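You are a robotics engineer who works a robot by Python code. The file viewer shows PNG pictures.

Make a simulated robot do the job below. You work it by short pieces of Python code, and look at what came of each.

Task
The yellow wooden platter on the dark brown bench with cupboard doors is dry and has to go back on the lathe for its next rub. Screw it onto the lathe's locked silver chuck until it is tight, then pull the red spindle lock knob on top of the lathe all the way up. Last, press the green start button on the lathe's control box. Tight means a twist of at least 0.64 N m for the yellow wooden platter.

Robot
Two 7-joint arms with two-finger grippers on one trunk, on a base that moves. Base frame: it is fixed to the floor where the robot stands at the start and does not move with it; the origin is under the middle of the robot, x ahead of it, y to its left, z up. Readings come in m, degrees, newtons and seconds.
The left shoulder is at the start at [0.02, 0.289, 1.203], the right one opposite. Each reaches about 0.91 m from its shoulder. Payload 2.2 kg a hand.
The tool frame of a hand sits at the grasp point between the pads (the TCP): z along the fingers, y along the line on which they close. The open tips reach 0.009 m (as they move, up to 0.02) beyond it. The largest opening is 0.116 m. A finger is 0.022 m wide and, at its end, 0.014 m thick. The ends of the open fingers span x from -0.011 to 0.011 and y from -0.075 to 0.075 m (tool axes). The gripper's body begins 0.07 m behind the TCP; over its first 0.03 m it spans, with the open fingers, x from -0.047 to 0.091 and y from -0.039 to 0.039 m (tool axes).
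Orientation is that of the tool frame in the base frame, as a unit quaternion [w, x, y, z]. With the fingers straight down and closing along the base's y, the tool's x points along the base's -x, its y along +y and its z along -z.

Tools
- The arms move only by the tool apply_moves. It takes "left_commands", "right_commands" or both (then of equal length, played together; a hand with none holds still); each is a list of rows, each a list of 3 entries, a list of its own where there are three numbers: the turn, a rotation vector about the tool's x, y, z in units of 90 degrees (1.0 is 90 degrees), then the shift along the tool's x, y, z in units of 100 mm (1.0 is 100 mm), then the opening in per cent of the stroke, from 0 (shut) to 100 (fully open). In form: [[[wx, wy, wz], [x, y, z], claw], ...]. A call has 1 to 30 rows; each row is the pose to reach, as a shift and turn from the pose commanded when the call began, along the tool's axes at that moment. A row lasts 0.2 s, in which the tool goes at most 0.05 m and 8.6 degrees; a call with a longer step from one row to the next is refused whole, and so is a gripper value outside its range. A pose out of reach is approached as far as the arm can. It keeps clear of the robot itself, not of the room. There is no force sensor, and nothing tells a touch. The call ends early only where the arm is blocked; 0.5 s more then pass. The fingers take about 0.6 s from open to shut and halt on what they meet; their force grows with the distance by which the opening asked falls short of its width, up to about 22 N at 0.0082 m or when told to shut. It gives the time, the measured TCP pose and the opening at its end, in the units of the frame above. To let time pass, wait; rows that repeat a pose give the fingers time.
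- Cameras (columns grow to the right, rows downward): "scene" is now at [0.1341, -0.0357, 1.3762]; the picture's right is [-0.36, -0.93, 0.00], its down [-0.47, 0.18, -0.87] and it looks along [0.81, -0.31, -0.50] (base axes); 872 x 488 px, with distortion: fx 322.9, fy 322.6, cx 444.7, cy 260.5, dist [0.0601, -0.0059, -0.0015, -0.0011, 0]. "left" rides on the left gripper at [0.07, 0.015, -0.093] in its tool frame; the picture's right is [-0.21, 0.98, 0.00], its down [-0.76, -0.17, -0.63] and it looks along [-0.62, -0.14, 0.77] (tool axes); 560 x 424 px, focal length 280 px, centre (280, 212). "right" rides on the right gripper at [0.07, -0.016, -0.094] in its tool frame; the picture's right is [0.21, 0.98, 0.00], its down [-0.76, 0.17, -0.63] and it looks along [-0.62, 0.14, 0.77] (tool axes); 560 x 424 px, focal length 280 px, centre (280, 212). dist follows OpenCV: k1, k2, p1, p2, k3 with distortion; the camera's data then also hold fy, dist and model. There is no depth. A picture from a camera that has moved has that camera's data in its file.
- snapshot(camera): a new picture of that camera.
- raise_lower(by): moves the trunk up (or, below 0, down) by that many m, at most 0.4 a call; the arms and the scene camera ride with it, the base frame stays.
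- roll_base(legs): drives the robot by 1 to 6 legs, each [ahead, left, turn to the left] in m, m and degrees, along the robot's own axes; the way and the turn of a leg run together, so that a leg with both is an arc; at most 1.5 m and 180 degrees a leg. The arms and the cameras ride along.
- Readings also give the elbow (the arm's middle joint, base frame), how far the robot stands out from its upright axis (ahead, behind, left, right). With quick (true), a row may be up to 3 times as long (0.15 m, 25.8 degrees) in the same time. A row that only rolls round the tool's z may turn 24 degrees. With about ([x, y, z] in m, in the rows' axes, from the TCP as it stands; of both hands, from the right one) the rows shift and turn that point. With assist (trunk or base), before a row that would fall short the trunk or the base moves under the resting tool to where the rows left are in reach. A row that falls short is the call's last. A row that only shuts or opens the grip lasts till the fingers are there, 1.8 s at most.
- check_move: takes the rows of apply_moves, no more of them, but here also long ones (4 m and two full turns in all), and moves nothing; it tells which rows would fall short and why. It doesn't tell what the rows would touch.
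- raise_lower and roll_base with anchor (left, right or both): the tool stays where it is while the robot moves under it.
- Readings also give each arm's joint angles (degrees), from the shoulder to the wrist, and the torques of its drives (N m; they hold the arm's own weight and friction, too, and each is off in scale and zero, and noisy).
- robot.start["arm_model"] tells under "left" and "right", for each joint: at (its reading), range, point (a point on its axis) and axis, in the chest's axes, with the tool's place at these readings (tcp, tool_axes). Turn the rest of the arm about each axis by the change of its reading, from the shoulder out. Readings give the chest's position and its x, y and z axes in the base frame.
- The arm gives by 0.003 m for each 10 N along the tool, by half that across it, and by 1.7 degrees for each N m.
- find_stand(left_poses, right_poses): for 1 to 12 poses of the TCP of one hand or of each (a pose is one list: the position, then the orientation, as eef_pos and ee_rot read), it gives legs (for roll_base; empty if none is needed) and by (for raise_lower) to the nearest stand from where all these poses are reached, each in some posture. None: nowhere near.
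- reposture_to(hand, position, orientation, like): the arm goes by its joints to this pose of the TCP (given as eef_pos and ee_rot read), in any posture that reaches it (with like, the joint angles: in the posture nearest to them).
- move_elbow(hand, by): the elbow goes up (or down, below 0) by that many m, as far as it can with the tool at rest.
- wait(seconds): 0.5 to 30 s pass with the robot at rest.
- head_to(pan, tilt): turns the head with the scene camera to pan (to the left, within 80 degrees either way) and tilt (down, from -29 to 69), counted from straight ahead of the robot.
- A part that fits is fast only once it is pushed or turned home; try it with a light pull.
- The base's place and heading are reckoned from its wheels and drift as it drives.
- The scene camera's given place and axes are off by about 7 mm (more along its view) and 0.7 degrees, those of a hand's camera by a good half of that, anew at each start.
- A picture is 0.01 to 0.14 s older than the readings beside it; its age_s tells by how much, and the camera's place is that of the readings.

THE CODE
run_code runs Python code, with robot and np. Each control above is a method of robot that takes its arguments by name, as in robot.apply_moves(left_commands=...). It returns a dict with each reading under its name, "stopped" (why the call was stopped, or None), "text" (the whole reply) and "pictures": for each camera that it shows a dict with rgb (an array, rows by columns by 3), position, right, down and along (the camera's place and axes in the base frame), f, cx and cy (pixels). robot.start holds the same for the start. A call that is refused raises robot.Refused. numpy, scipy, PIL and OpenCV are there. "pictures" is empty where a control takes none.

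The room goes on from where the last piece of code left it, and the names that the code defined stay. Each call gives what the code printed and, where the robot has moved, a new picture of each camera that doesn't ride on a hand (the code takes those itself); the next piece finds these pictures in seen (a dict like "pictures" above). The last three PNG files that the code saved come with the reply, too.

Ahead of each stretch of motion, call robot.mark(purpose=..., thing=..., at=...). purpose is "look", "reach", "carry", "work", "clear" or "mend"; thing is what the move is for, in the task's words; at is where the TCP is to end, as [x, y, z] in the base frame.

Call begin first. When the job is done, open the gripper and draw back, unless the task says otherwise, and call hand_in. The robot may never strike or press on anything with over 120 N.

Request:
begin()

```text
The code runs in /workdir/runs/start0.
t: 0.0
left_eef_pos: [0.452, 0.1383, 1.4565]
left_ee_rot: [0.0, 0.0, 1.0, 0.0]
left_finger_gap: 0.1141
left_joint angles: [158.6, 3.3, 38.5, 56.0, -16.5, -107.9, 30.6]
left_joint torques: [14.65, 3.77, 1.6, -7.36, -0.03, -0.11, -0.09]
left_elbow: [0.1773, 0.2881, 1.5341]
right_eef_pos: [0.4527, -0.2551, 1.4973]
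right_ee_rot: [0.001, 0.0, 1.0, -0.001]
right_finger_gap: 0.1143
right_joint angles: [161.1, 7.4, 25.4, 49.6, -16.0, -115.0, 15.4]
right_joint torques: [13.99, -1.19, 1.62, -5.3, 0.03, -0.09, 0.1]
right_elbow: [0.1649, -0.3242, 1.5388]
trunk travel left (down, up): [-0.347, 0.143]
robot x, y, heading: [-0.0013, 0.0017, -0.1]
stands out: [0.506, 0.31, 0.37, 0.396]
chest position: [0.0039, -0.0007, 1.2014]
chest axes: [[1.0, 0.0, -0.0034], [0.0, 1.0, 0.0006], [0.0034, -0.0006, 1.0]]
head pan, tilt: [-21.0, 29.9]
at 0 s; pictures: scene
```

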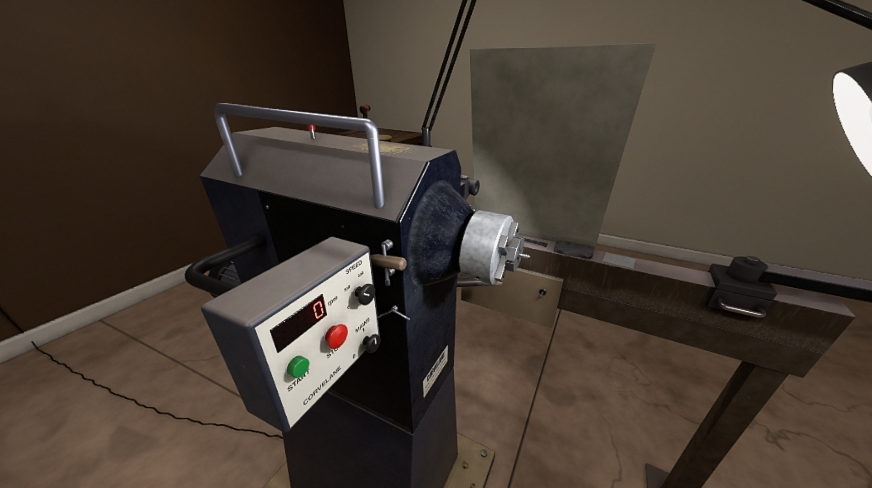

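```python
import json
s=robot.start
for k,v in s.items():
    if k=='pictures':
        for c,p in v.items():
            print(c,{a:(b if a!='rgb' else b.shape) for a,b in p.items()})
    else: print(k,v)
print([a for a in dir(robot) if not a.startswith('_')])
```

```text
stopped None
text t: 0.0
left_eef_pos: [0.452, 0.1383, 1.4565]
left_ee_rot: [0.0, 0.0, 1.0, 0.0]
left_finger_gap: 0.1141
left_joint angles: [158.6, 3.3, 38.5, 56.0, -16.5, -107.9, 30.6]
left_joint torques: [14.65, 3.77, 1.6, -7.36, -0.03, -0.11, -0.09]
left_elbow: [0.1773, 0.2881, 1.5341]
right_eef_pos: [0.4527, -0.2551, 1.4973]
right_ee_rot: [0.001, 0.0, 1.0, -0.001]
right_finger_gap: 0.1143
right_joint angles: [161.1, 7.4, 25.4, 49.6, -16.0, -115.0, 15.4]
right_joint torques: [13.99, -1.19, 1.62, -5.3, 0.03, -0.09, 0.1]
right_elbow: [0.1649, -0.3242, 1.5388]
trunk travel left (down, up): [-0.347, 0.143]
robot x, y, heading: [-0.0013, 0.0017, -0.1]
stands out: [0.506, 0.31, 0.37, 0.396]
chest position: [0.0039, -0.0007, 1.2014]
chest axes: [[1.0, 0.0, -0.0034], [0.0, 1.0, 0.0006], [0.0034, -0.0006, 1.0]]
head pan, tilt: [-21.0, 29.9]
t 0.0
left_eef_pos [0.452, 0.1383, 1.4565]
left_ee_rot [0.0, 0.0, 1.0, 0.0]
left_finger_gap 0.1141
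left_joint angles [158.6, 3.3, 38.5, 56.0, -16.5, -107.9, 30.6]
left_joint torques [14.65, 3.77, 1.6, -7.36, -0.03, -0.11, -0.09]
left_elbow [0.1773, 0.2881, 1.5341]
right_eef_pos [0.4527, -0.2551, 1.4973]
right_ee_rot [0.001, 0.0, 1.0, -0.001]
right_finger_gap 0.1143
right_joint angles [161.1, 7.4, 25.4, 49.6, -16.0, -115.0, 15.4]
right_joint torques [13.99, -1.19, 1.62, -5.3, 0.03, -0.09, 0.1]
right_elbow [0.1649, -0.3242, 1.5388]
trunk travel left (down, up) [-0.347, 0.143]
robot x, y, heading [-0.0013, 0.0017, -0.1]
stands out [0.506, 0.31, 0.37, 0.396]
chest position [0.0039, -0.0007, 1.2014]
chest axes [[1.0, 0.0, -0.0034], [0.0, 1.0, 0.0006], [0.0034, -0.0006, 1.0]]
head pan, tilt [-21.0, 29.9]
scene {'position': array([ 0.1341, -0.0357,  1.3762]), 'right': array([-3.585e-01, -9.335e-01,  7.000e-04]), 'down': array([-0.4681,  0.1791, -0.8653]), 'along': array([ 0.8077, -0.3105, -0.5012]), 'f': 322.9, 'cx': 444.7, 'cy': 260.5, 'fy': 322.6, 'dist': array([ 0.0601, -0.0059, -0.0015, -0.0011,  0.    ]), 'model': 'radial', 'age_s': 0.029, 'rgb': (488, 872, 3)}
right {'position': array([ 0.3851, -0.2693,  1.5906]), 'right': array([-2.151e-01,  9.765e-01,  6.000e-04]), 'down': array([0.7552, 0.166 , 0.6341]), 'along': array([ 0.6191,  0.1368, -0.7732]), 'f': 280.4, 'cx': 280.0, 'cy': 212.0, 'age_s': 0.035, 'rgb': (424, 560, 3)}
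left {'position': array([0.383 , 0.1541, 1.5512]), 'right': array([ 0.2141,  0.9768, -0.0021]), 'down': array([ 0.7574, -0.1645,  0.6319]), 'along': array([ 0.6169, -0.1369, -0.7751]), 'f': 280.4, 'cx': 280.0, 'cy': 212.0, 'age_s': 0.036, 'rgb': (424, 560, 3)}
arm_model {'left': {'at': [158.58, 3.28, 38.53, 55.99, -16.54, -107.91, 30.58], 'range': [[-66.0, 170.0], [-23.0, 147.0], [-147.0, 147.0], [2.0, 144.0], [-164.0, 164.0], [-115.0, 115.0], [-172.0, 172.0]], 'point': [[0.0159, 0.2163, 0.001], [0.0159, 0.2893, 0.0009], [0.0554, 0.2956, 0.1025], [0.1707, 0.2908, 0.3318], [0.255, 0.2512, 0.394], [0.4417, 0.1408, 0.4657], [0.4421, 0.1407, 0.4107]], 'axis': [[0.0, -1.0, 0.0006], [-0.9321, 0.0002, 0.3621], [-0.3615, -0.0577, -0.9306], [0.5645, 0.7808, -0.2677], [-0.8173, 0.4834, -0.3135], [-0.5083, -0.8612, -0.0027], [-0.0068, 0.0009, 1.0]], 'slides': [False, False, False, False, False, False, False], 'tcp': [0.4431, 0.1406, 0.2581], 'tool_axes': [[-1.0, -0.0004, -0.0068], [-0.0004, 1.0, -0.0009], [0.0068, -0.0009, -1.0]]}, 'right': {'at': [161.09, 7.39, 25.44, 49.58, -16.03, -114.99, 15.43], 'range': [[-66.0, 170.0], [-23.0, 147.0], [-147.0, 147.0], [2.0, 144.0], [-164.0, 164.0], [-115.0, 115.0], [-172.0, 172.0]], 'point': [[0.0159, -0.2149, 0.0012], [0.0159, -0.2879, 0.0013], [0.0507, -0.3019, 0.1038], [0.159, -0.3212, 0.3357], [0.2425, -0.307, 0.409], [0.4415, -0.2519, 0.5068], [0.4419, -0.2519, 0.4518]], 'axis': [[0.0, -1.0, 0.0006], [0.9471, -0.0002, -0.3209], [0.3182, -0.1281, 0.9393], [-0.3696, 0.8956, 0.2474], [0.8709, 0.2412, 0.4282], [0.2658, -0.964, 0.0022], [0.0067, -0.0005, -1.0]], 'slides': [False, False, False, False, False, False, False], 'tcp': [0.4429, -0.252, 0.2992], 'tool_axes': [[-1.0, 0.0002, -0.0067], [0.0002, 1.0, -0.0005], [0.0067, -0.0005, -1.0]]}}
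['Refused', 'start']
at 0 s; pictures: none, as the robot has not moved
```

```python
import cv2, numpy as np
from PIL import Image
from scipy.spatial.transform import Rotation as R
np.set_printoptions(precision=4,suppress=True)
def save(p,name,scale=1,crop=None,gamma=1.0):
    im=p['rgb'] if isinstance(p,dict) else p
    if crop: im=im[crop[1]:crop[3],crop[0]:crop[2]]
    if gamma!=1: im=(255*(im/255.)**gamma).astype(np.uint8)
    im=cv2.resize(im,None,fx=scale,fy=scale,interpolation=cv2.INTER_CUBIC)
    Image.fromarray(im).save(name)
def Kd(p):
    K=np.array([[p['f'],0,p['cx']],[0,p.get('fy',p['f']),p['cy']],[0,0,1.]])
    return K,np.array(p.get('dist',np.zeros(5)),float)
def Rc(p): return np.stack([p['right'],p['down'],p['along']],1)
def ray(p,u,v):
    K,d=Kd(p)
    x=cv2.undistortPointsIter(np.array([[[u,v]]],float),K,d,None,None,(cv2.TERM_CRITERIA_COUNT|cv2.TERM_CRITERIA_EPS,50,1e-9))[0,0]
    r=Rc(p)@np.array([x[0],x[1],1]); return np.array(p['position']),r/np.linalg.norm(r)
def proj(p,X):
    K,d=Kd(p); X=np.atleast_2d(X).astype(float)
    c=(X-p['position'])@Rc(p)
    return cv2.projectPoints(c,np.zeros(3),np.zeros(3),K,d)[0][:,0]
def tri(obs):
    A=np.zeros((3,3));b=np.zeros(3)
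    rs=[ray(*o) for o in obs]
    for o,r in rs:
        M=np.eye(3)-np.outer(r,r);A+=M;b+=M@o
    X=np.linalg.solve(A,b)
    return X,[round(float(np.linalg.norm(np.cross(X-o,r))),4) for o,r in rs]
def onz(p,u,v,z):
    o,r=ray(p,u,v);return o+r*(z-o[2])/r[2]
S0=robot.start['pictures']
save(S0['scene'],'s0.png',2,gamma=0.7)
save(S0['left'],'l0.png',2,gamma=0.8)
save(S0['right'],'r0.png',2,gamma=0.8)
```

```text
at 0 s; pictures: s0.png, l0.png, r0.png
```

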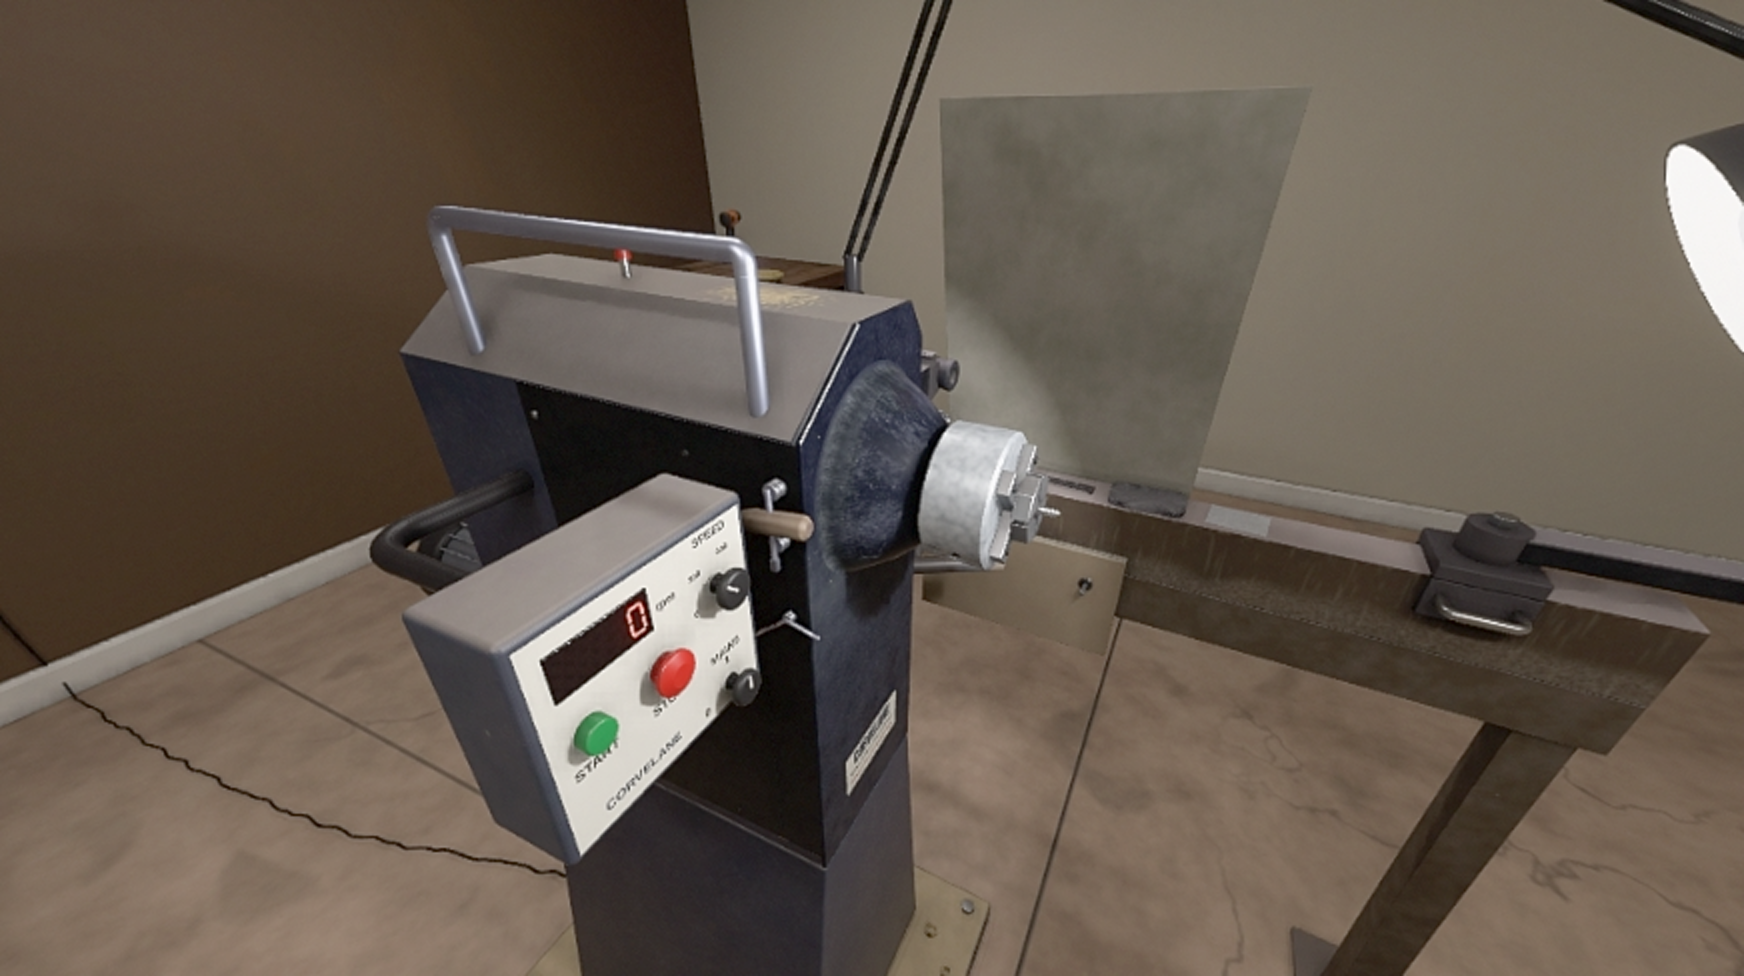

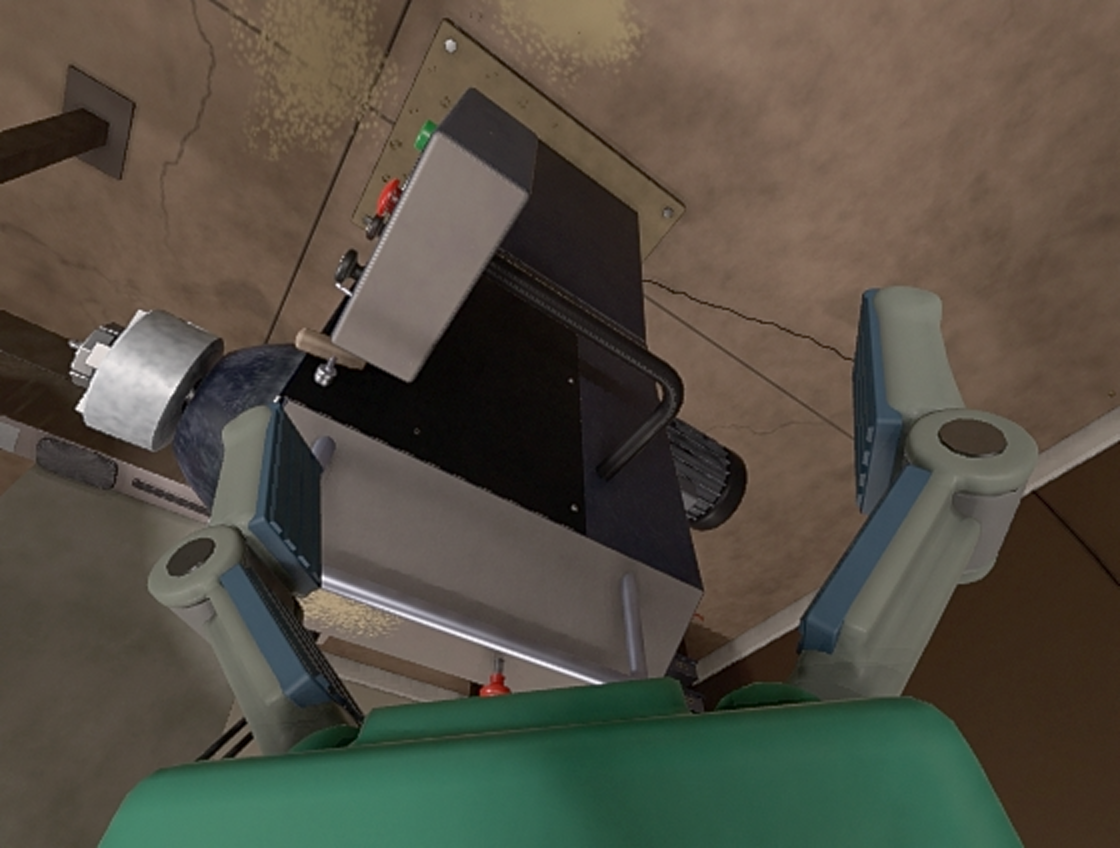

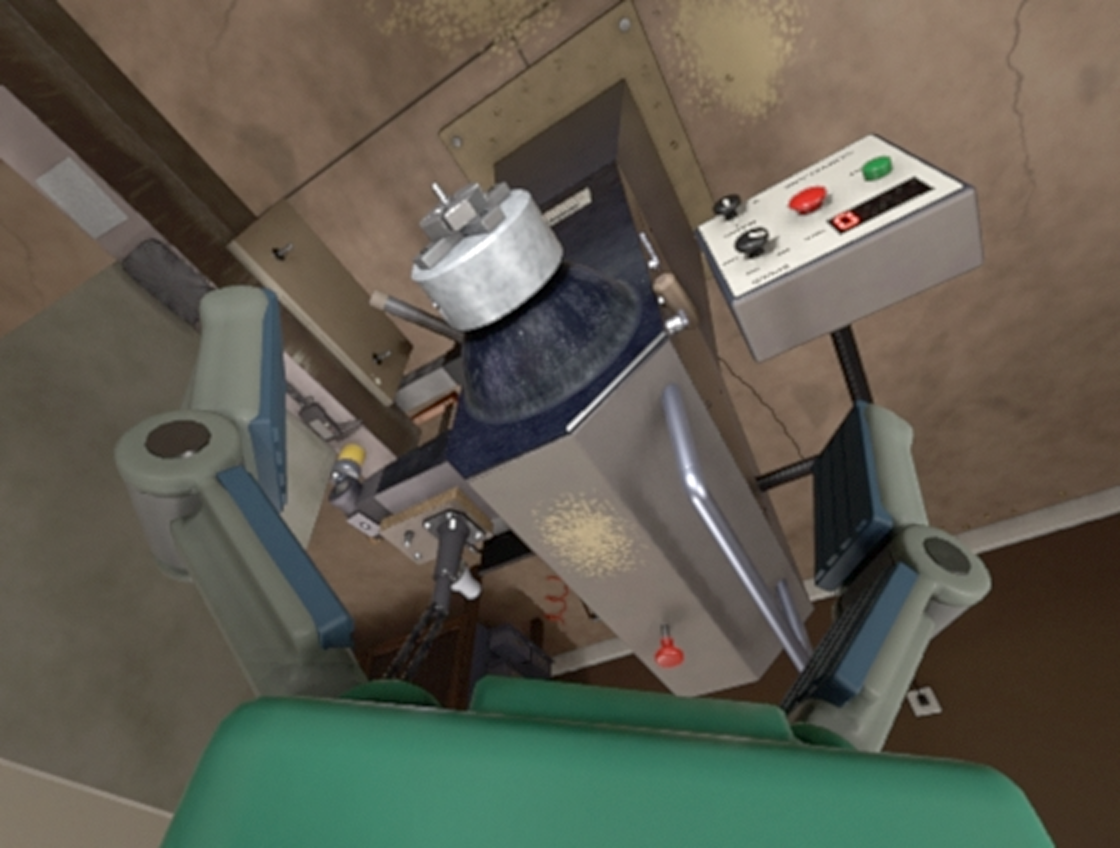

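```python
save(S0['scene'],'z1.png',8,crop=(290,90,470,190),gamma=0.6)
sc,l,r=S0['scene'],S0['left'],S0['right']
print('knob',tri([(sc,311.5,127),(l,247.5,344),(r,334.5,327)]))
print('green',tri([(sc,300,367),(l,211,67),(r,438.5,83)]))
print('red',tri([(sc,338,336),(l,192,99),(r,404,99)]))
print('screwtip',tri([(sc,529,256),(l,35,171.5),(r,217,92)]))
print('box corner top near',tri([(sc,252,326),(l,219,66.5),(r,487,94)]))
print('box corner top near left',tri([(sc,202,308),(l,264,99),(r,491,132)]))
print('box corner top far left',tri([(sc,333,237),(l,206,190),(r,379,181)]))
print('head top corner',tri([(sc,398,221),(l,141,199),(r,333,167)]))
print('head top corner left',tri([(sc,201,176),(l,351,295),(r,406,304)]))
print('head top corner',tri([(sc,428,162),(r,285,215)]))
print('head top corner back',tri([(sc,456,150),(r,234,240)]))
save(S0['scene'],'z2.png',8,crop=(440,190,560,300),gamma=0.9)
save(S0['right'],'z3.png',8,crop=(190,70,300,180),gamma=0.9)
```

```text
knob (array([ 0.9248, -0.0343,  1.2761]), [0.0073, 0.0024, 0.0056])
green (array([0.4576, 0.0278, 1.0687]), [0.0028, 0.0019, 0.0029])
red (array([ 0.4952, -0.0192,  1.0705]), [0.0038, 0.0032, 0.0033])
screwtip (array([ 0.5457, -0.346 ,  1.1013]), [0.0059, 0.0039, 0.0047])
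box corner top near (array([0.4456, 0.0583, 1.1519]), [0.0042, 0.0016, 0.0039])
box corner top near left (array([0.4967, 0.1068, 1.1523]), [0.0023, 0.0027, 0.0022])
box corner top far left (array([ 0.6236, -0.0325,  1.154 ]), [0.0049, 0.0027, 0.0028])
head top corner (array([ 0.6025, -0.1327,  1.1758]), [0.0042, 0.0025, 0.0032])
head top corner left (array([0.9474, 0.1898, 1.1802]), [0.0037, 0.0032, 0.0016])
head top corner (array([ 0.6596, -0.2037,  1.249 ]), [0.0044, 0.0044])
head top corner back (array([ 0.7266, -0.2788,  1.2517]), [0.0079, 0.0079])
at 0 s; pictures: z1.png, z2.png, z3.png
```

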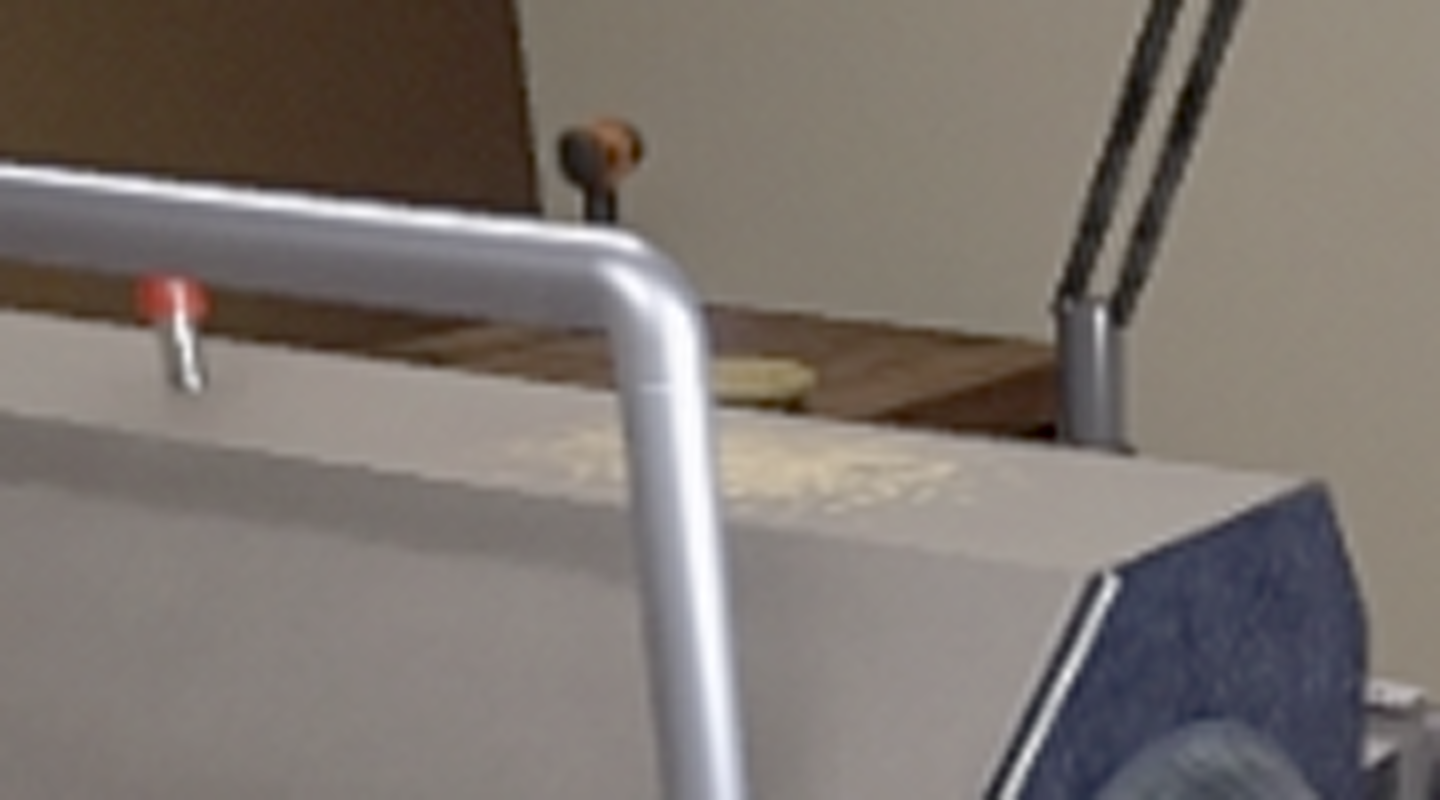

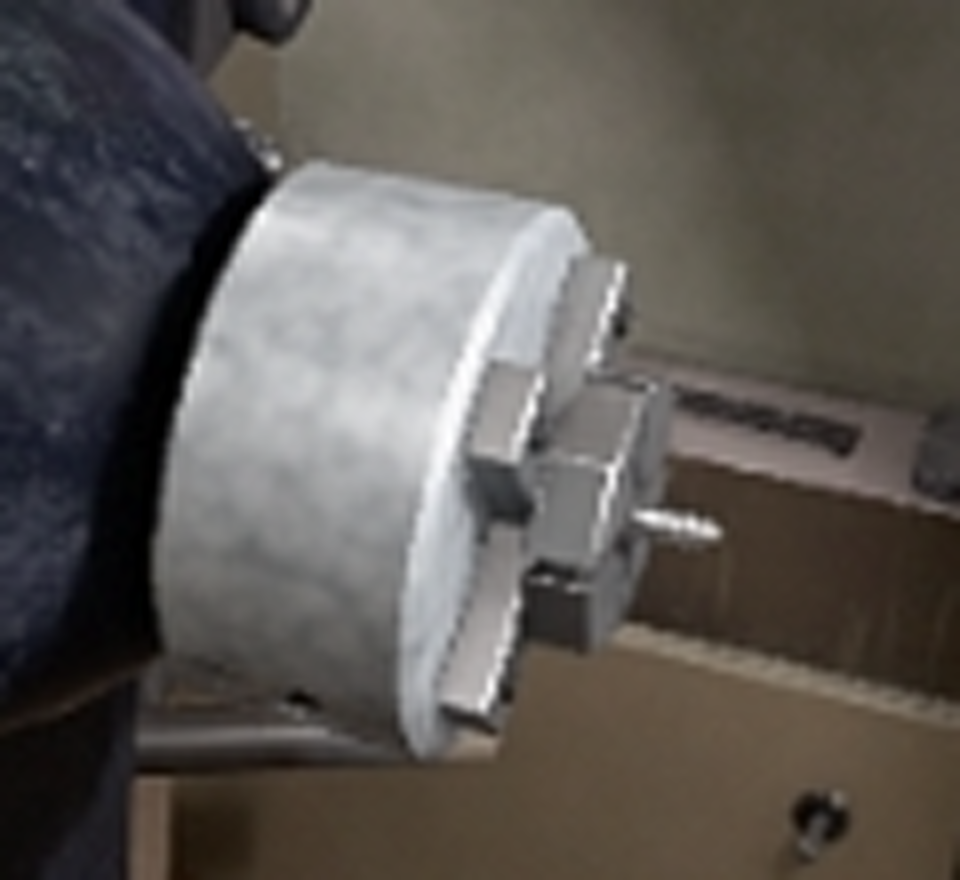

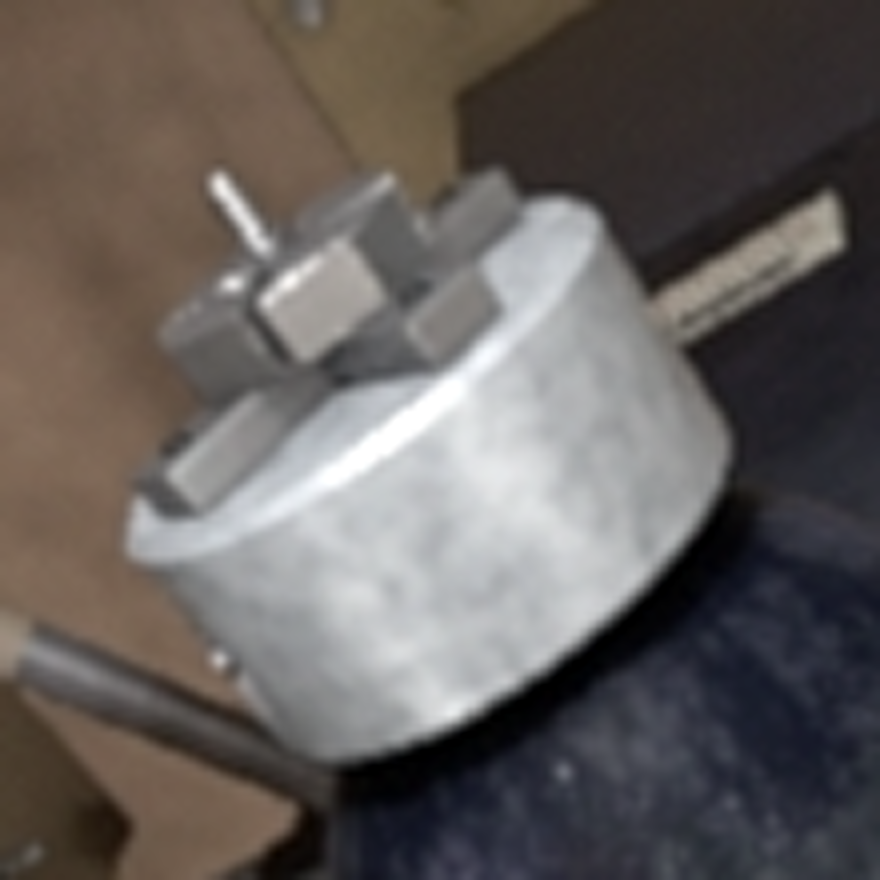

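```python
robot.mark(purpose="look",thing="way to the dark brown bench",at=[0.452,0.138,1.456])
r=robot.head_to(pan=42,tilt=30)
print(r['text'])
S1=r['pictures'].get('scene') or robot.snapshot(camera='scene')['pictures']['scene']
save(S1,'s1.png',2,gamma=0.7)
```

```text
t: 1.7
left_eef_pos: [0.4518, 0.1382, 1.4563]
left_ee_rot: [-0.001, 0.0, 1.0, 0.0]
left_finger_gap: 0.1141
left_joint angles: [158.6, 3.3, 38.5, 56.0, -16.5, -107.9, 30.6]
left_joint torques: [14.63, 3.77, 1.69, -7.35, -0.04, -0.1, -0.07]
left_elbow: [0.1773, 0.2881, 1.5341]
right_eef_pos: [0.4526, -0.2551, 1.497]
right_ee_rot: [0.0, 0.0, 1.0, 0.0]
right_finger_gap: 0.1143
right_joint angles: [161.1, 7.4, 25.4, 49.7, -16.0, -115.0, 15.4]
right_joint torques: [13.57, -1.2, 1.98, -5.02, -0.01, -0.12, 0.08]
right_elbow: [0.1649, -0.3242, 1.5388]
trunk travel left (down, up): [-0.347, 0.143]
robot x, y, heading: [-0.0013, 0.0017, -0.1]
stands out: [0.506, 0.31, 0.37, 0.396]
chest position: [0.0039, -0.0006, 1.2014]
chest axes: [[1.0, 0.0, -0.0034], [0.0, 1.0, 0.0005], [0.0034, -0.0005, 1.0]]
head pan, tilt: [42.0, 29.9]
at 2 s; pictures: scene, s1.png
```

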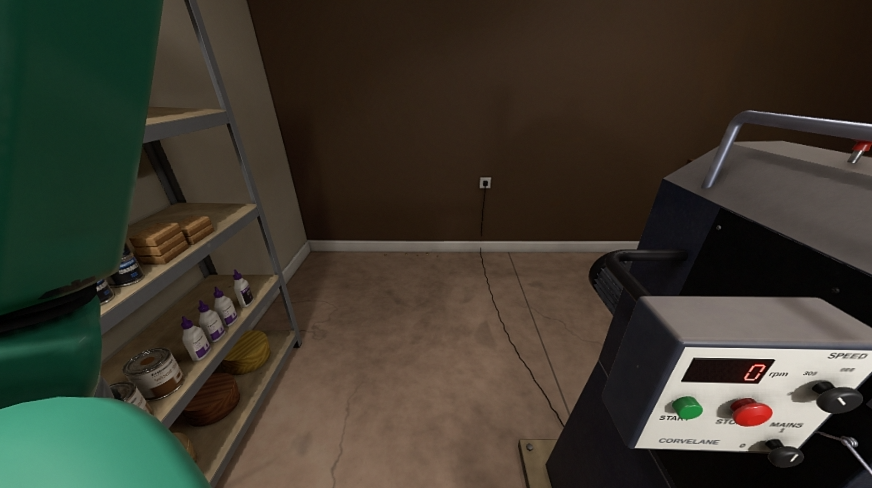

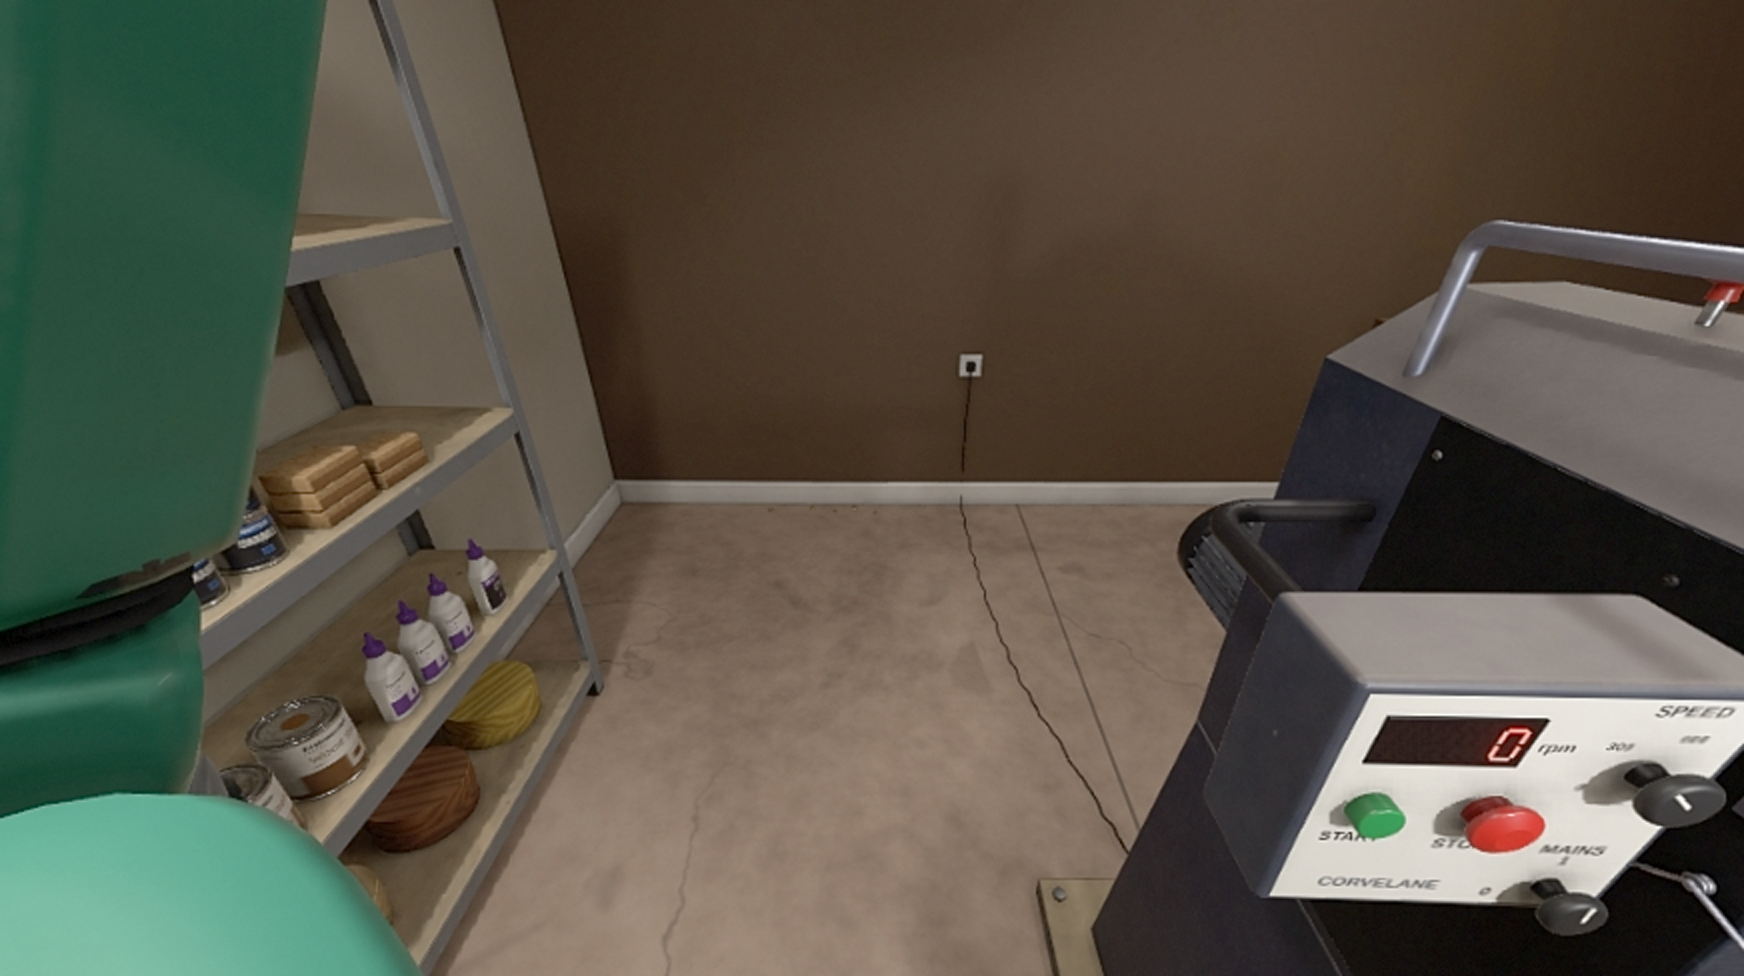

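```python
th=np.radians(42.5)
U=np.array([np.cos(th),np.sin(th),0]);V=np.array([-np.sin(th),np.cos(th),0])
def uv(X): return np.array([X@U,X@V,X[2]])
for n,(p,u,v) in dict(corner=(S1,311,251.5),wall2=(S1,630,252),shelfleg=(S1,298,347),shelfnear=(S1,212,487),plate=(S1,519,441),cable=(S1,482,252),cable2=(S1,563,425),wallS0=(sc,0,362),wallS0b=(sc,185,283),backwall=(sc,600,246),backwall2=(sc,870,282),plate2=(sc,494,453),leg=(sc,647,466)).items():
    X=onz(p,u,v,0);print(n,X,uv(X))
for n,(p,u,v) in dict(p1=(l,222,9.5),p2=(l,343,104),p3=(l,176,110),leg=(l,67,52)).items():
    X=onz(p,u,v,0.015);print(n,X,uv(X))
for X in [[0.9474, 0.1898, 1.1802],[0.4967, 0.1068, 1.1523],[0.4456, 0.0583, 1.1519],[0.5457,-0.346,1.10],[0.9248,-0.0343,1.276],[0.4576,0.0278,1.0687]]: print(uv(np.array(X)))
X,e=tri([(S1,596,270),(l,373,240)]);print('motor',X,uv(X),e)
X,e=tri([(S1,612,256),(l,337,195),(sc,190,274)]);print('tube',X,uv(X),e)
for z in (0.8,0.9,1.0): 
    X=onz(sc,382,137,z);print(z,X,uv(X))
    X=onz(S1,688,161,z);print('  corner',X,uv(X))
    X=onz(sc,422,132,z);print('  corner back right',X,uv(X))
```

```text
corner [1.2117 2.6497 0.    ] [2.6835 1.135  0.    ]
wall2 [ 3.0682  0.5497 -0.    ] [ 2.6334 -1.6675 -0.    ]
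shelfleg [0.5784 1.6226 0.    ] [1.5227 0.8056 0.    ]
shelfnear [0.0309 1.17   0.    ] [0.8132 0.8417 0.    ]
plate [0.9445 0.3868 0.    ] [ 0.9577 -0.3529  0.    ]
cable [2.2163 1.5132 0.    ] [ 2.6564 -0.3816  0.    ]
cable2 [ 1.1405  0.2796 -0.    ] [ 1.0298 -0.5643 -0.    ]
wallS0 [2.1854 1.6482 0.    ] [ 2.7247 -0.2612  0.    ]
wallS0b [2.7205 1.0097 0.    ] [ 2.6879 -1.0936  0.    ]
backwall [ 2.0908 -2.3021 -0.    ] [-0.0138 -3.1098 -0.    ]
backwall2 [ 0.9701 -3.6129  0.    ] [-1.7256 -3.3191  0.    ]
plate2 [ 0.7886 -0.5077  0.    ] [ 0.2385 -0.9071  0.    ]
leg [ 0.5384 -1.0545  0.    ] [-0.3155 -1.1412  0.    ]
p1 [ 0.415  -0.1206  0.015 ] [ 0.2245 -0.3693  0.015 ]
p2 [0.9458 0.3741 0.015 ] [ 0.95   -0.3631  0.015 ]
p3 [ 0.7838 -0.518   0.015 ] [ 0.2279 -0.9114  0.015 ]
leg [ 0.4129 -0.9093  0.015 ] [-0.3099 -0.9494  0.015 ]
[ 0.8267 -0.5001  1.1802]
[ 0.4384 -0.2568  1.1523]
[ 0.3679 -0.2581  1.1519]
[ 0.1686 -0.6238  1.1   ]
[ 0.6587 -0.6501  1.276 ]
[ 0.3562 -0.2887  1.0687]
motor [1.2588 0.3444 0.7352] [ 1.1607 -0.5965  0.7352] [0.0053, 0.0053]
tube [0.7493 0.1977 1.0641] [ 0.686  -0.3604  1.0641] [0.0026, 0.0014, 0.0031]
0.8 [ 3.6165 -0.6946  0.8   ] [ 2.1971 -2.9554  0.8   ]
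  corner [3.0359 0.3874 0.8   ] [ 2.5    -1.7653  0.8   ]
  corner back right [ 3.7857 -1.1714  0.8   ] [ 1.9998 -3.4212  0.8   ]
0.9 [ 3.0121 -0.5802  0.9   ] [ 1.8288 -2.4628  0.9   ]
  corner [2.5291 0.3314 0.9   ] [ 2.0886 -1.4643  0.9   ]
  corner back right [ 3.152  -0.9743  0.9   ] [ 1.6657 -2.8478  0.9   ]
1.0 [ 2.4078 -0.4659  1.    ] [ 1.4605 -1.9701  1.    ]
  corner [2.0224 0.2754 1.    ] [ 1.6771 -1.1632  1.    ]
  corner back right [ 2.5182 -0.7772  1.    ] [ 1.3316 -2.2743  1.    ]
at 2 s; pictures: none, as the robot has not moved
```

```python
def pose_of(r):
    x,y,h=r['robot x, y, heading'];return np.array([x,y,0.]),h
def leg_to(p0,h0,p1,h1):
    d=R.from_euler('z',-h0,degrees=True).apply(np.array(p1)-p0); dh=(h1-h0+180)%360-180
    t=np.radians(dh)
    k=1 if abs(t)<1e-6 else (t/2)/np.sin(t/2)
    b=R.from_euler('z',-t/2).apply(d)*k
    return [round(float(b[0]),4),round(float(b[1]),4),round(float(dh),2)]
def W(u,v,z=0): return u*U+v*V+np.array([0,0,z])
p0,h0=pose_of(r if isinstance(r,dict) and 'robot x, y, heading' in r else robot.start)
tgt=W(0.2,0.28)
lg=leg_to(p0,h0,tgt,42.5);print(lg,tgt)
robot.mark(purpose="reach",thing="yellow wooden platter",at=[2.8,-0.55,1.1])
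r=robot.roll_base(legs=[lg]);print(r['text']); print(uv(pose_of(r)[0]))
```

```text
[0.0872, 0.3392, 42.6] [-0.0417  0.3416  0.    ]
t: 4.7
left_eef_pos: [0.2061, 0.7496, 1.4564]
left_ee_rot: [0.001, -0.35, 0.937, -0.001]
left_finger_gap: 0.1141
left_joint angles: [158.6, 3.3, 38.5, 56.0, -16.5, -108.0, 30.5]
left_joint torques: [14.75, 2.78, 1.91, -7.37, 0.02, -0.07, -0.04]
left_elbow: [-0.1031, 0.6824, 1.536]
right_eef_pos: [0.4644, 0.4538, 1.4971]
right_ee_rot: [0.0, -0.349, 0.937, 0.0]
right_finger_gap: 0.1143
right_joint angles: [161.0, 7.4, 25.5, 49.5, -16.0, -115.0, 15.4]
right_joint torques: [13.91, -0.53, 1.99, -4.52, -0.12, -0.11, 0.14]
right_elbow: [0.291, 0.2152, 1.5381]
trunk travel left (down, up): [-0.347, 0.143]
robot x, y, heading: [-0.0412, 0.3472, 40.8]
stands out: [0.506, 0.304, 0.372, 0.394]
chest position: [-0.0397, 0.3502, 1.2017]
chest axes: [[0.7562, 0.6543, -0.0033], [-0.6543, 0.7562, -0.0005], [0.0022, 0.0025, 1.0]]
head pan, tilt: [42.0, 29.9]
[0.2042 0.2838 0.    ]
at 5 s; pictures: scene
```

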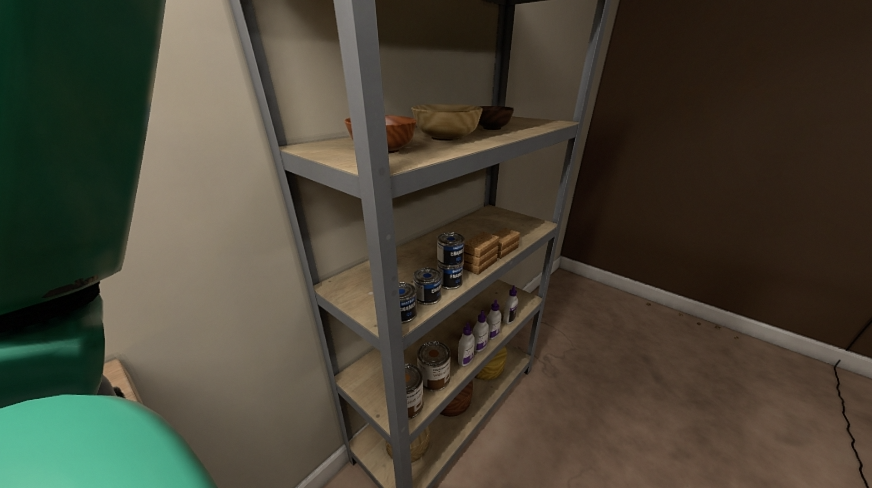

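```python
S2=seen['scene']
print(uv(onz(S2,530,374,0)),uv(onz(S2,560,268,0)),uv(onz(S2,352,462,0)))
robot.mark(purpose="look",thing="dark brown bench",at=[0.46,0.45,1.5])
r=robot.head_to(pan=-25,tilt=30)
S3=robot.snapshot(camera='scene')['pictures']['scene']
save(S3,'s3.png',2,gamma=0.7)
```

```text
[1.5103 0.774  0.    ] [2.6397 1.0947 0.    ] [0.6465 1.1195 0.    ]
at 6 s; pictures: scene, s3.png
```

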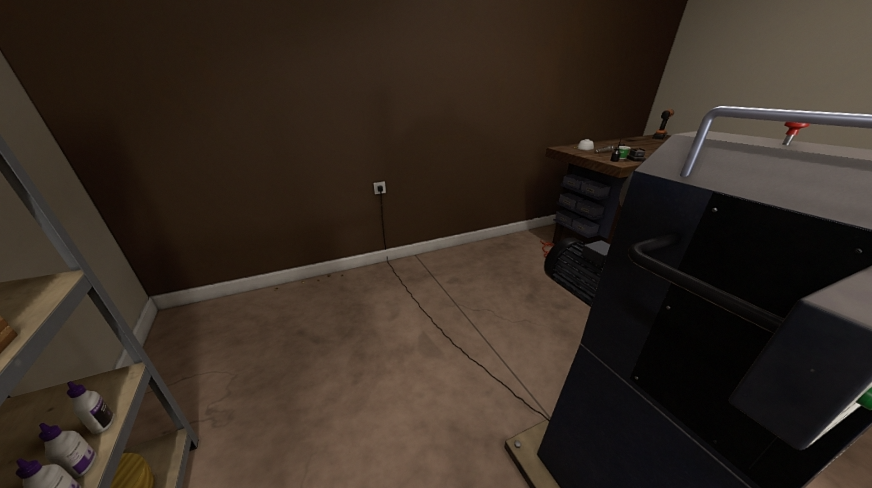

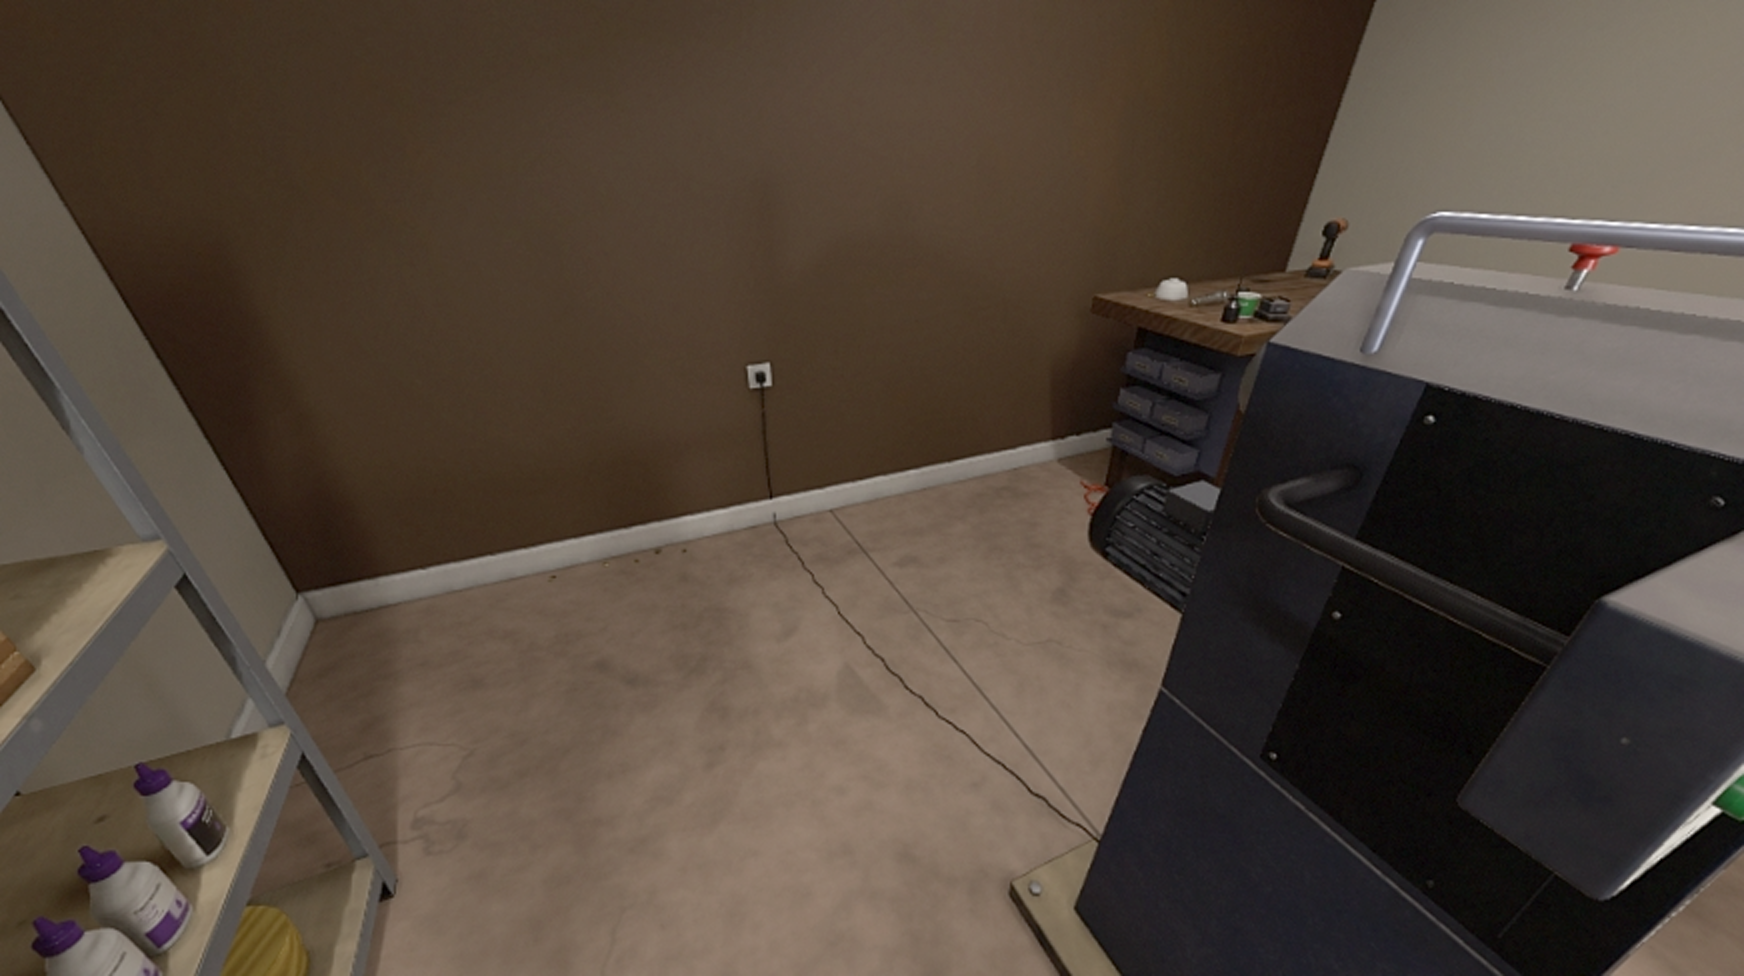

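```python
X,e=tri([(S3,546,149),(S1,688,160)]);print('corner',uv(X),e)
X,e=tri([(S3,668,113),(sc,365,109)]);print('drill',uv(X),e)
X,e=tri([(S3,548,260),(S1,592,272)]);print('motor',uv(X),e)
print('leg',uv(onz(S3,553,246,0)))
for z in (0.8,0.85,0.9):
    print(z,uv(onz(S3,546,149,z)),uv(onz(S3,621,168,z)),uv(onz(sc,422,132,z)),uv(onz(sc,382,137,z+0.03)),uv(onz(sc,398,142,z)))
print(uv(onz(S3,158,309,0)),uv(onz(S3,553,223,0)),uv(onz(S3,196,446,0)),uv(onz(S3,505,442,0.015)))
save(S3,'z1.png',8,crop=(520,90,700,270),gamma=0.6)
rl=robot.snapshot(camera='right')['pictures']['right'];save(rl,'r.png',2,gamma=0.7)
```

```text
corner [ 2.3157 -1.628   0.8535] [0.0023, 0.0023]
drill [ 2.122  -2.6491  1.0674] [0.0116, 0.0116]
motor [ 1.0581 -0.5345  0.7955] [0.0049, 0.0049]
leg [ 2.2463 -1.8296  0.    ]
0.8 [ 2.5284 -1.8282  0.8   ] [ 1.8004 -1.8293  0.8   ] [ 1.9998 -3.4212  0.8   ] [ 2.0866 -2.8076  0.83  ] [ 1.9092 -2.8101  0.8   ]
0.85 [ 2.3379 -1.6488  0.85  ] [ 1.6731 -1.6498  0.85  ] [ 1.8327 -3.1345  0.85  ] [ 1.9025 -2.5613  0.88  ] [ 1.75   -2.5764  0.85  ]
0.9 [ 2.1474 -1.4694  0.9   ] [ 1.5457 -1.4703  0.9   ] [ 1.6657 -2.8478  0.9   ] [ 1.7183 -2.315   0.93  ] [ 1.5908 -2.3427  0.9   ]
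[2.7186 1.1265 0.    ] [ 2.6469 -2.1981 -0.    ] [1.5355 0.7913 0.    ] [ 0.9473 -0.3555  0.015 ]
at 6 s; pictures: z1.png, r.png
```

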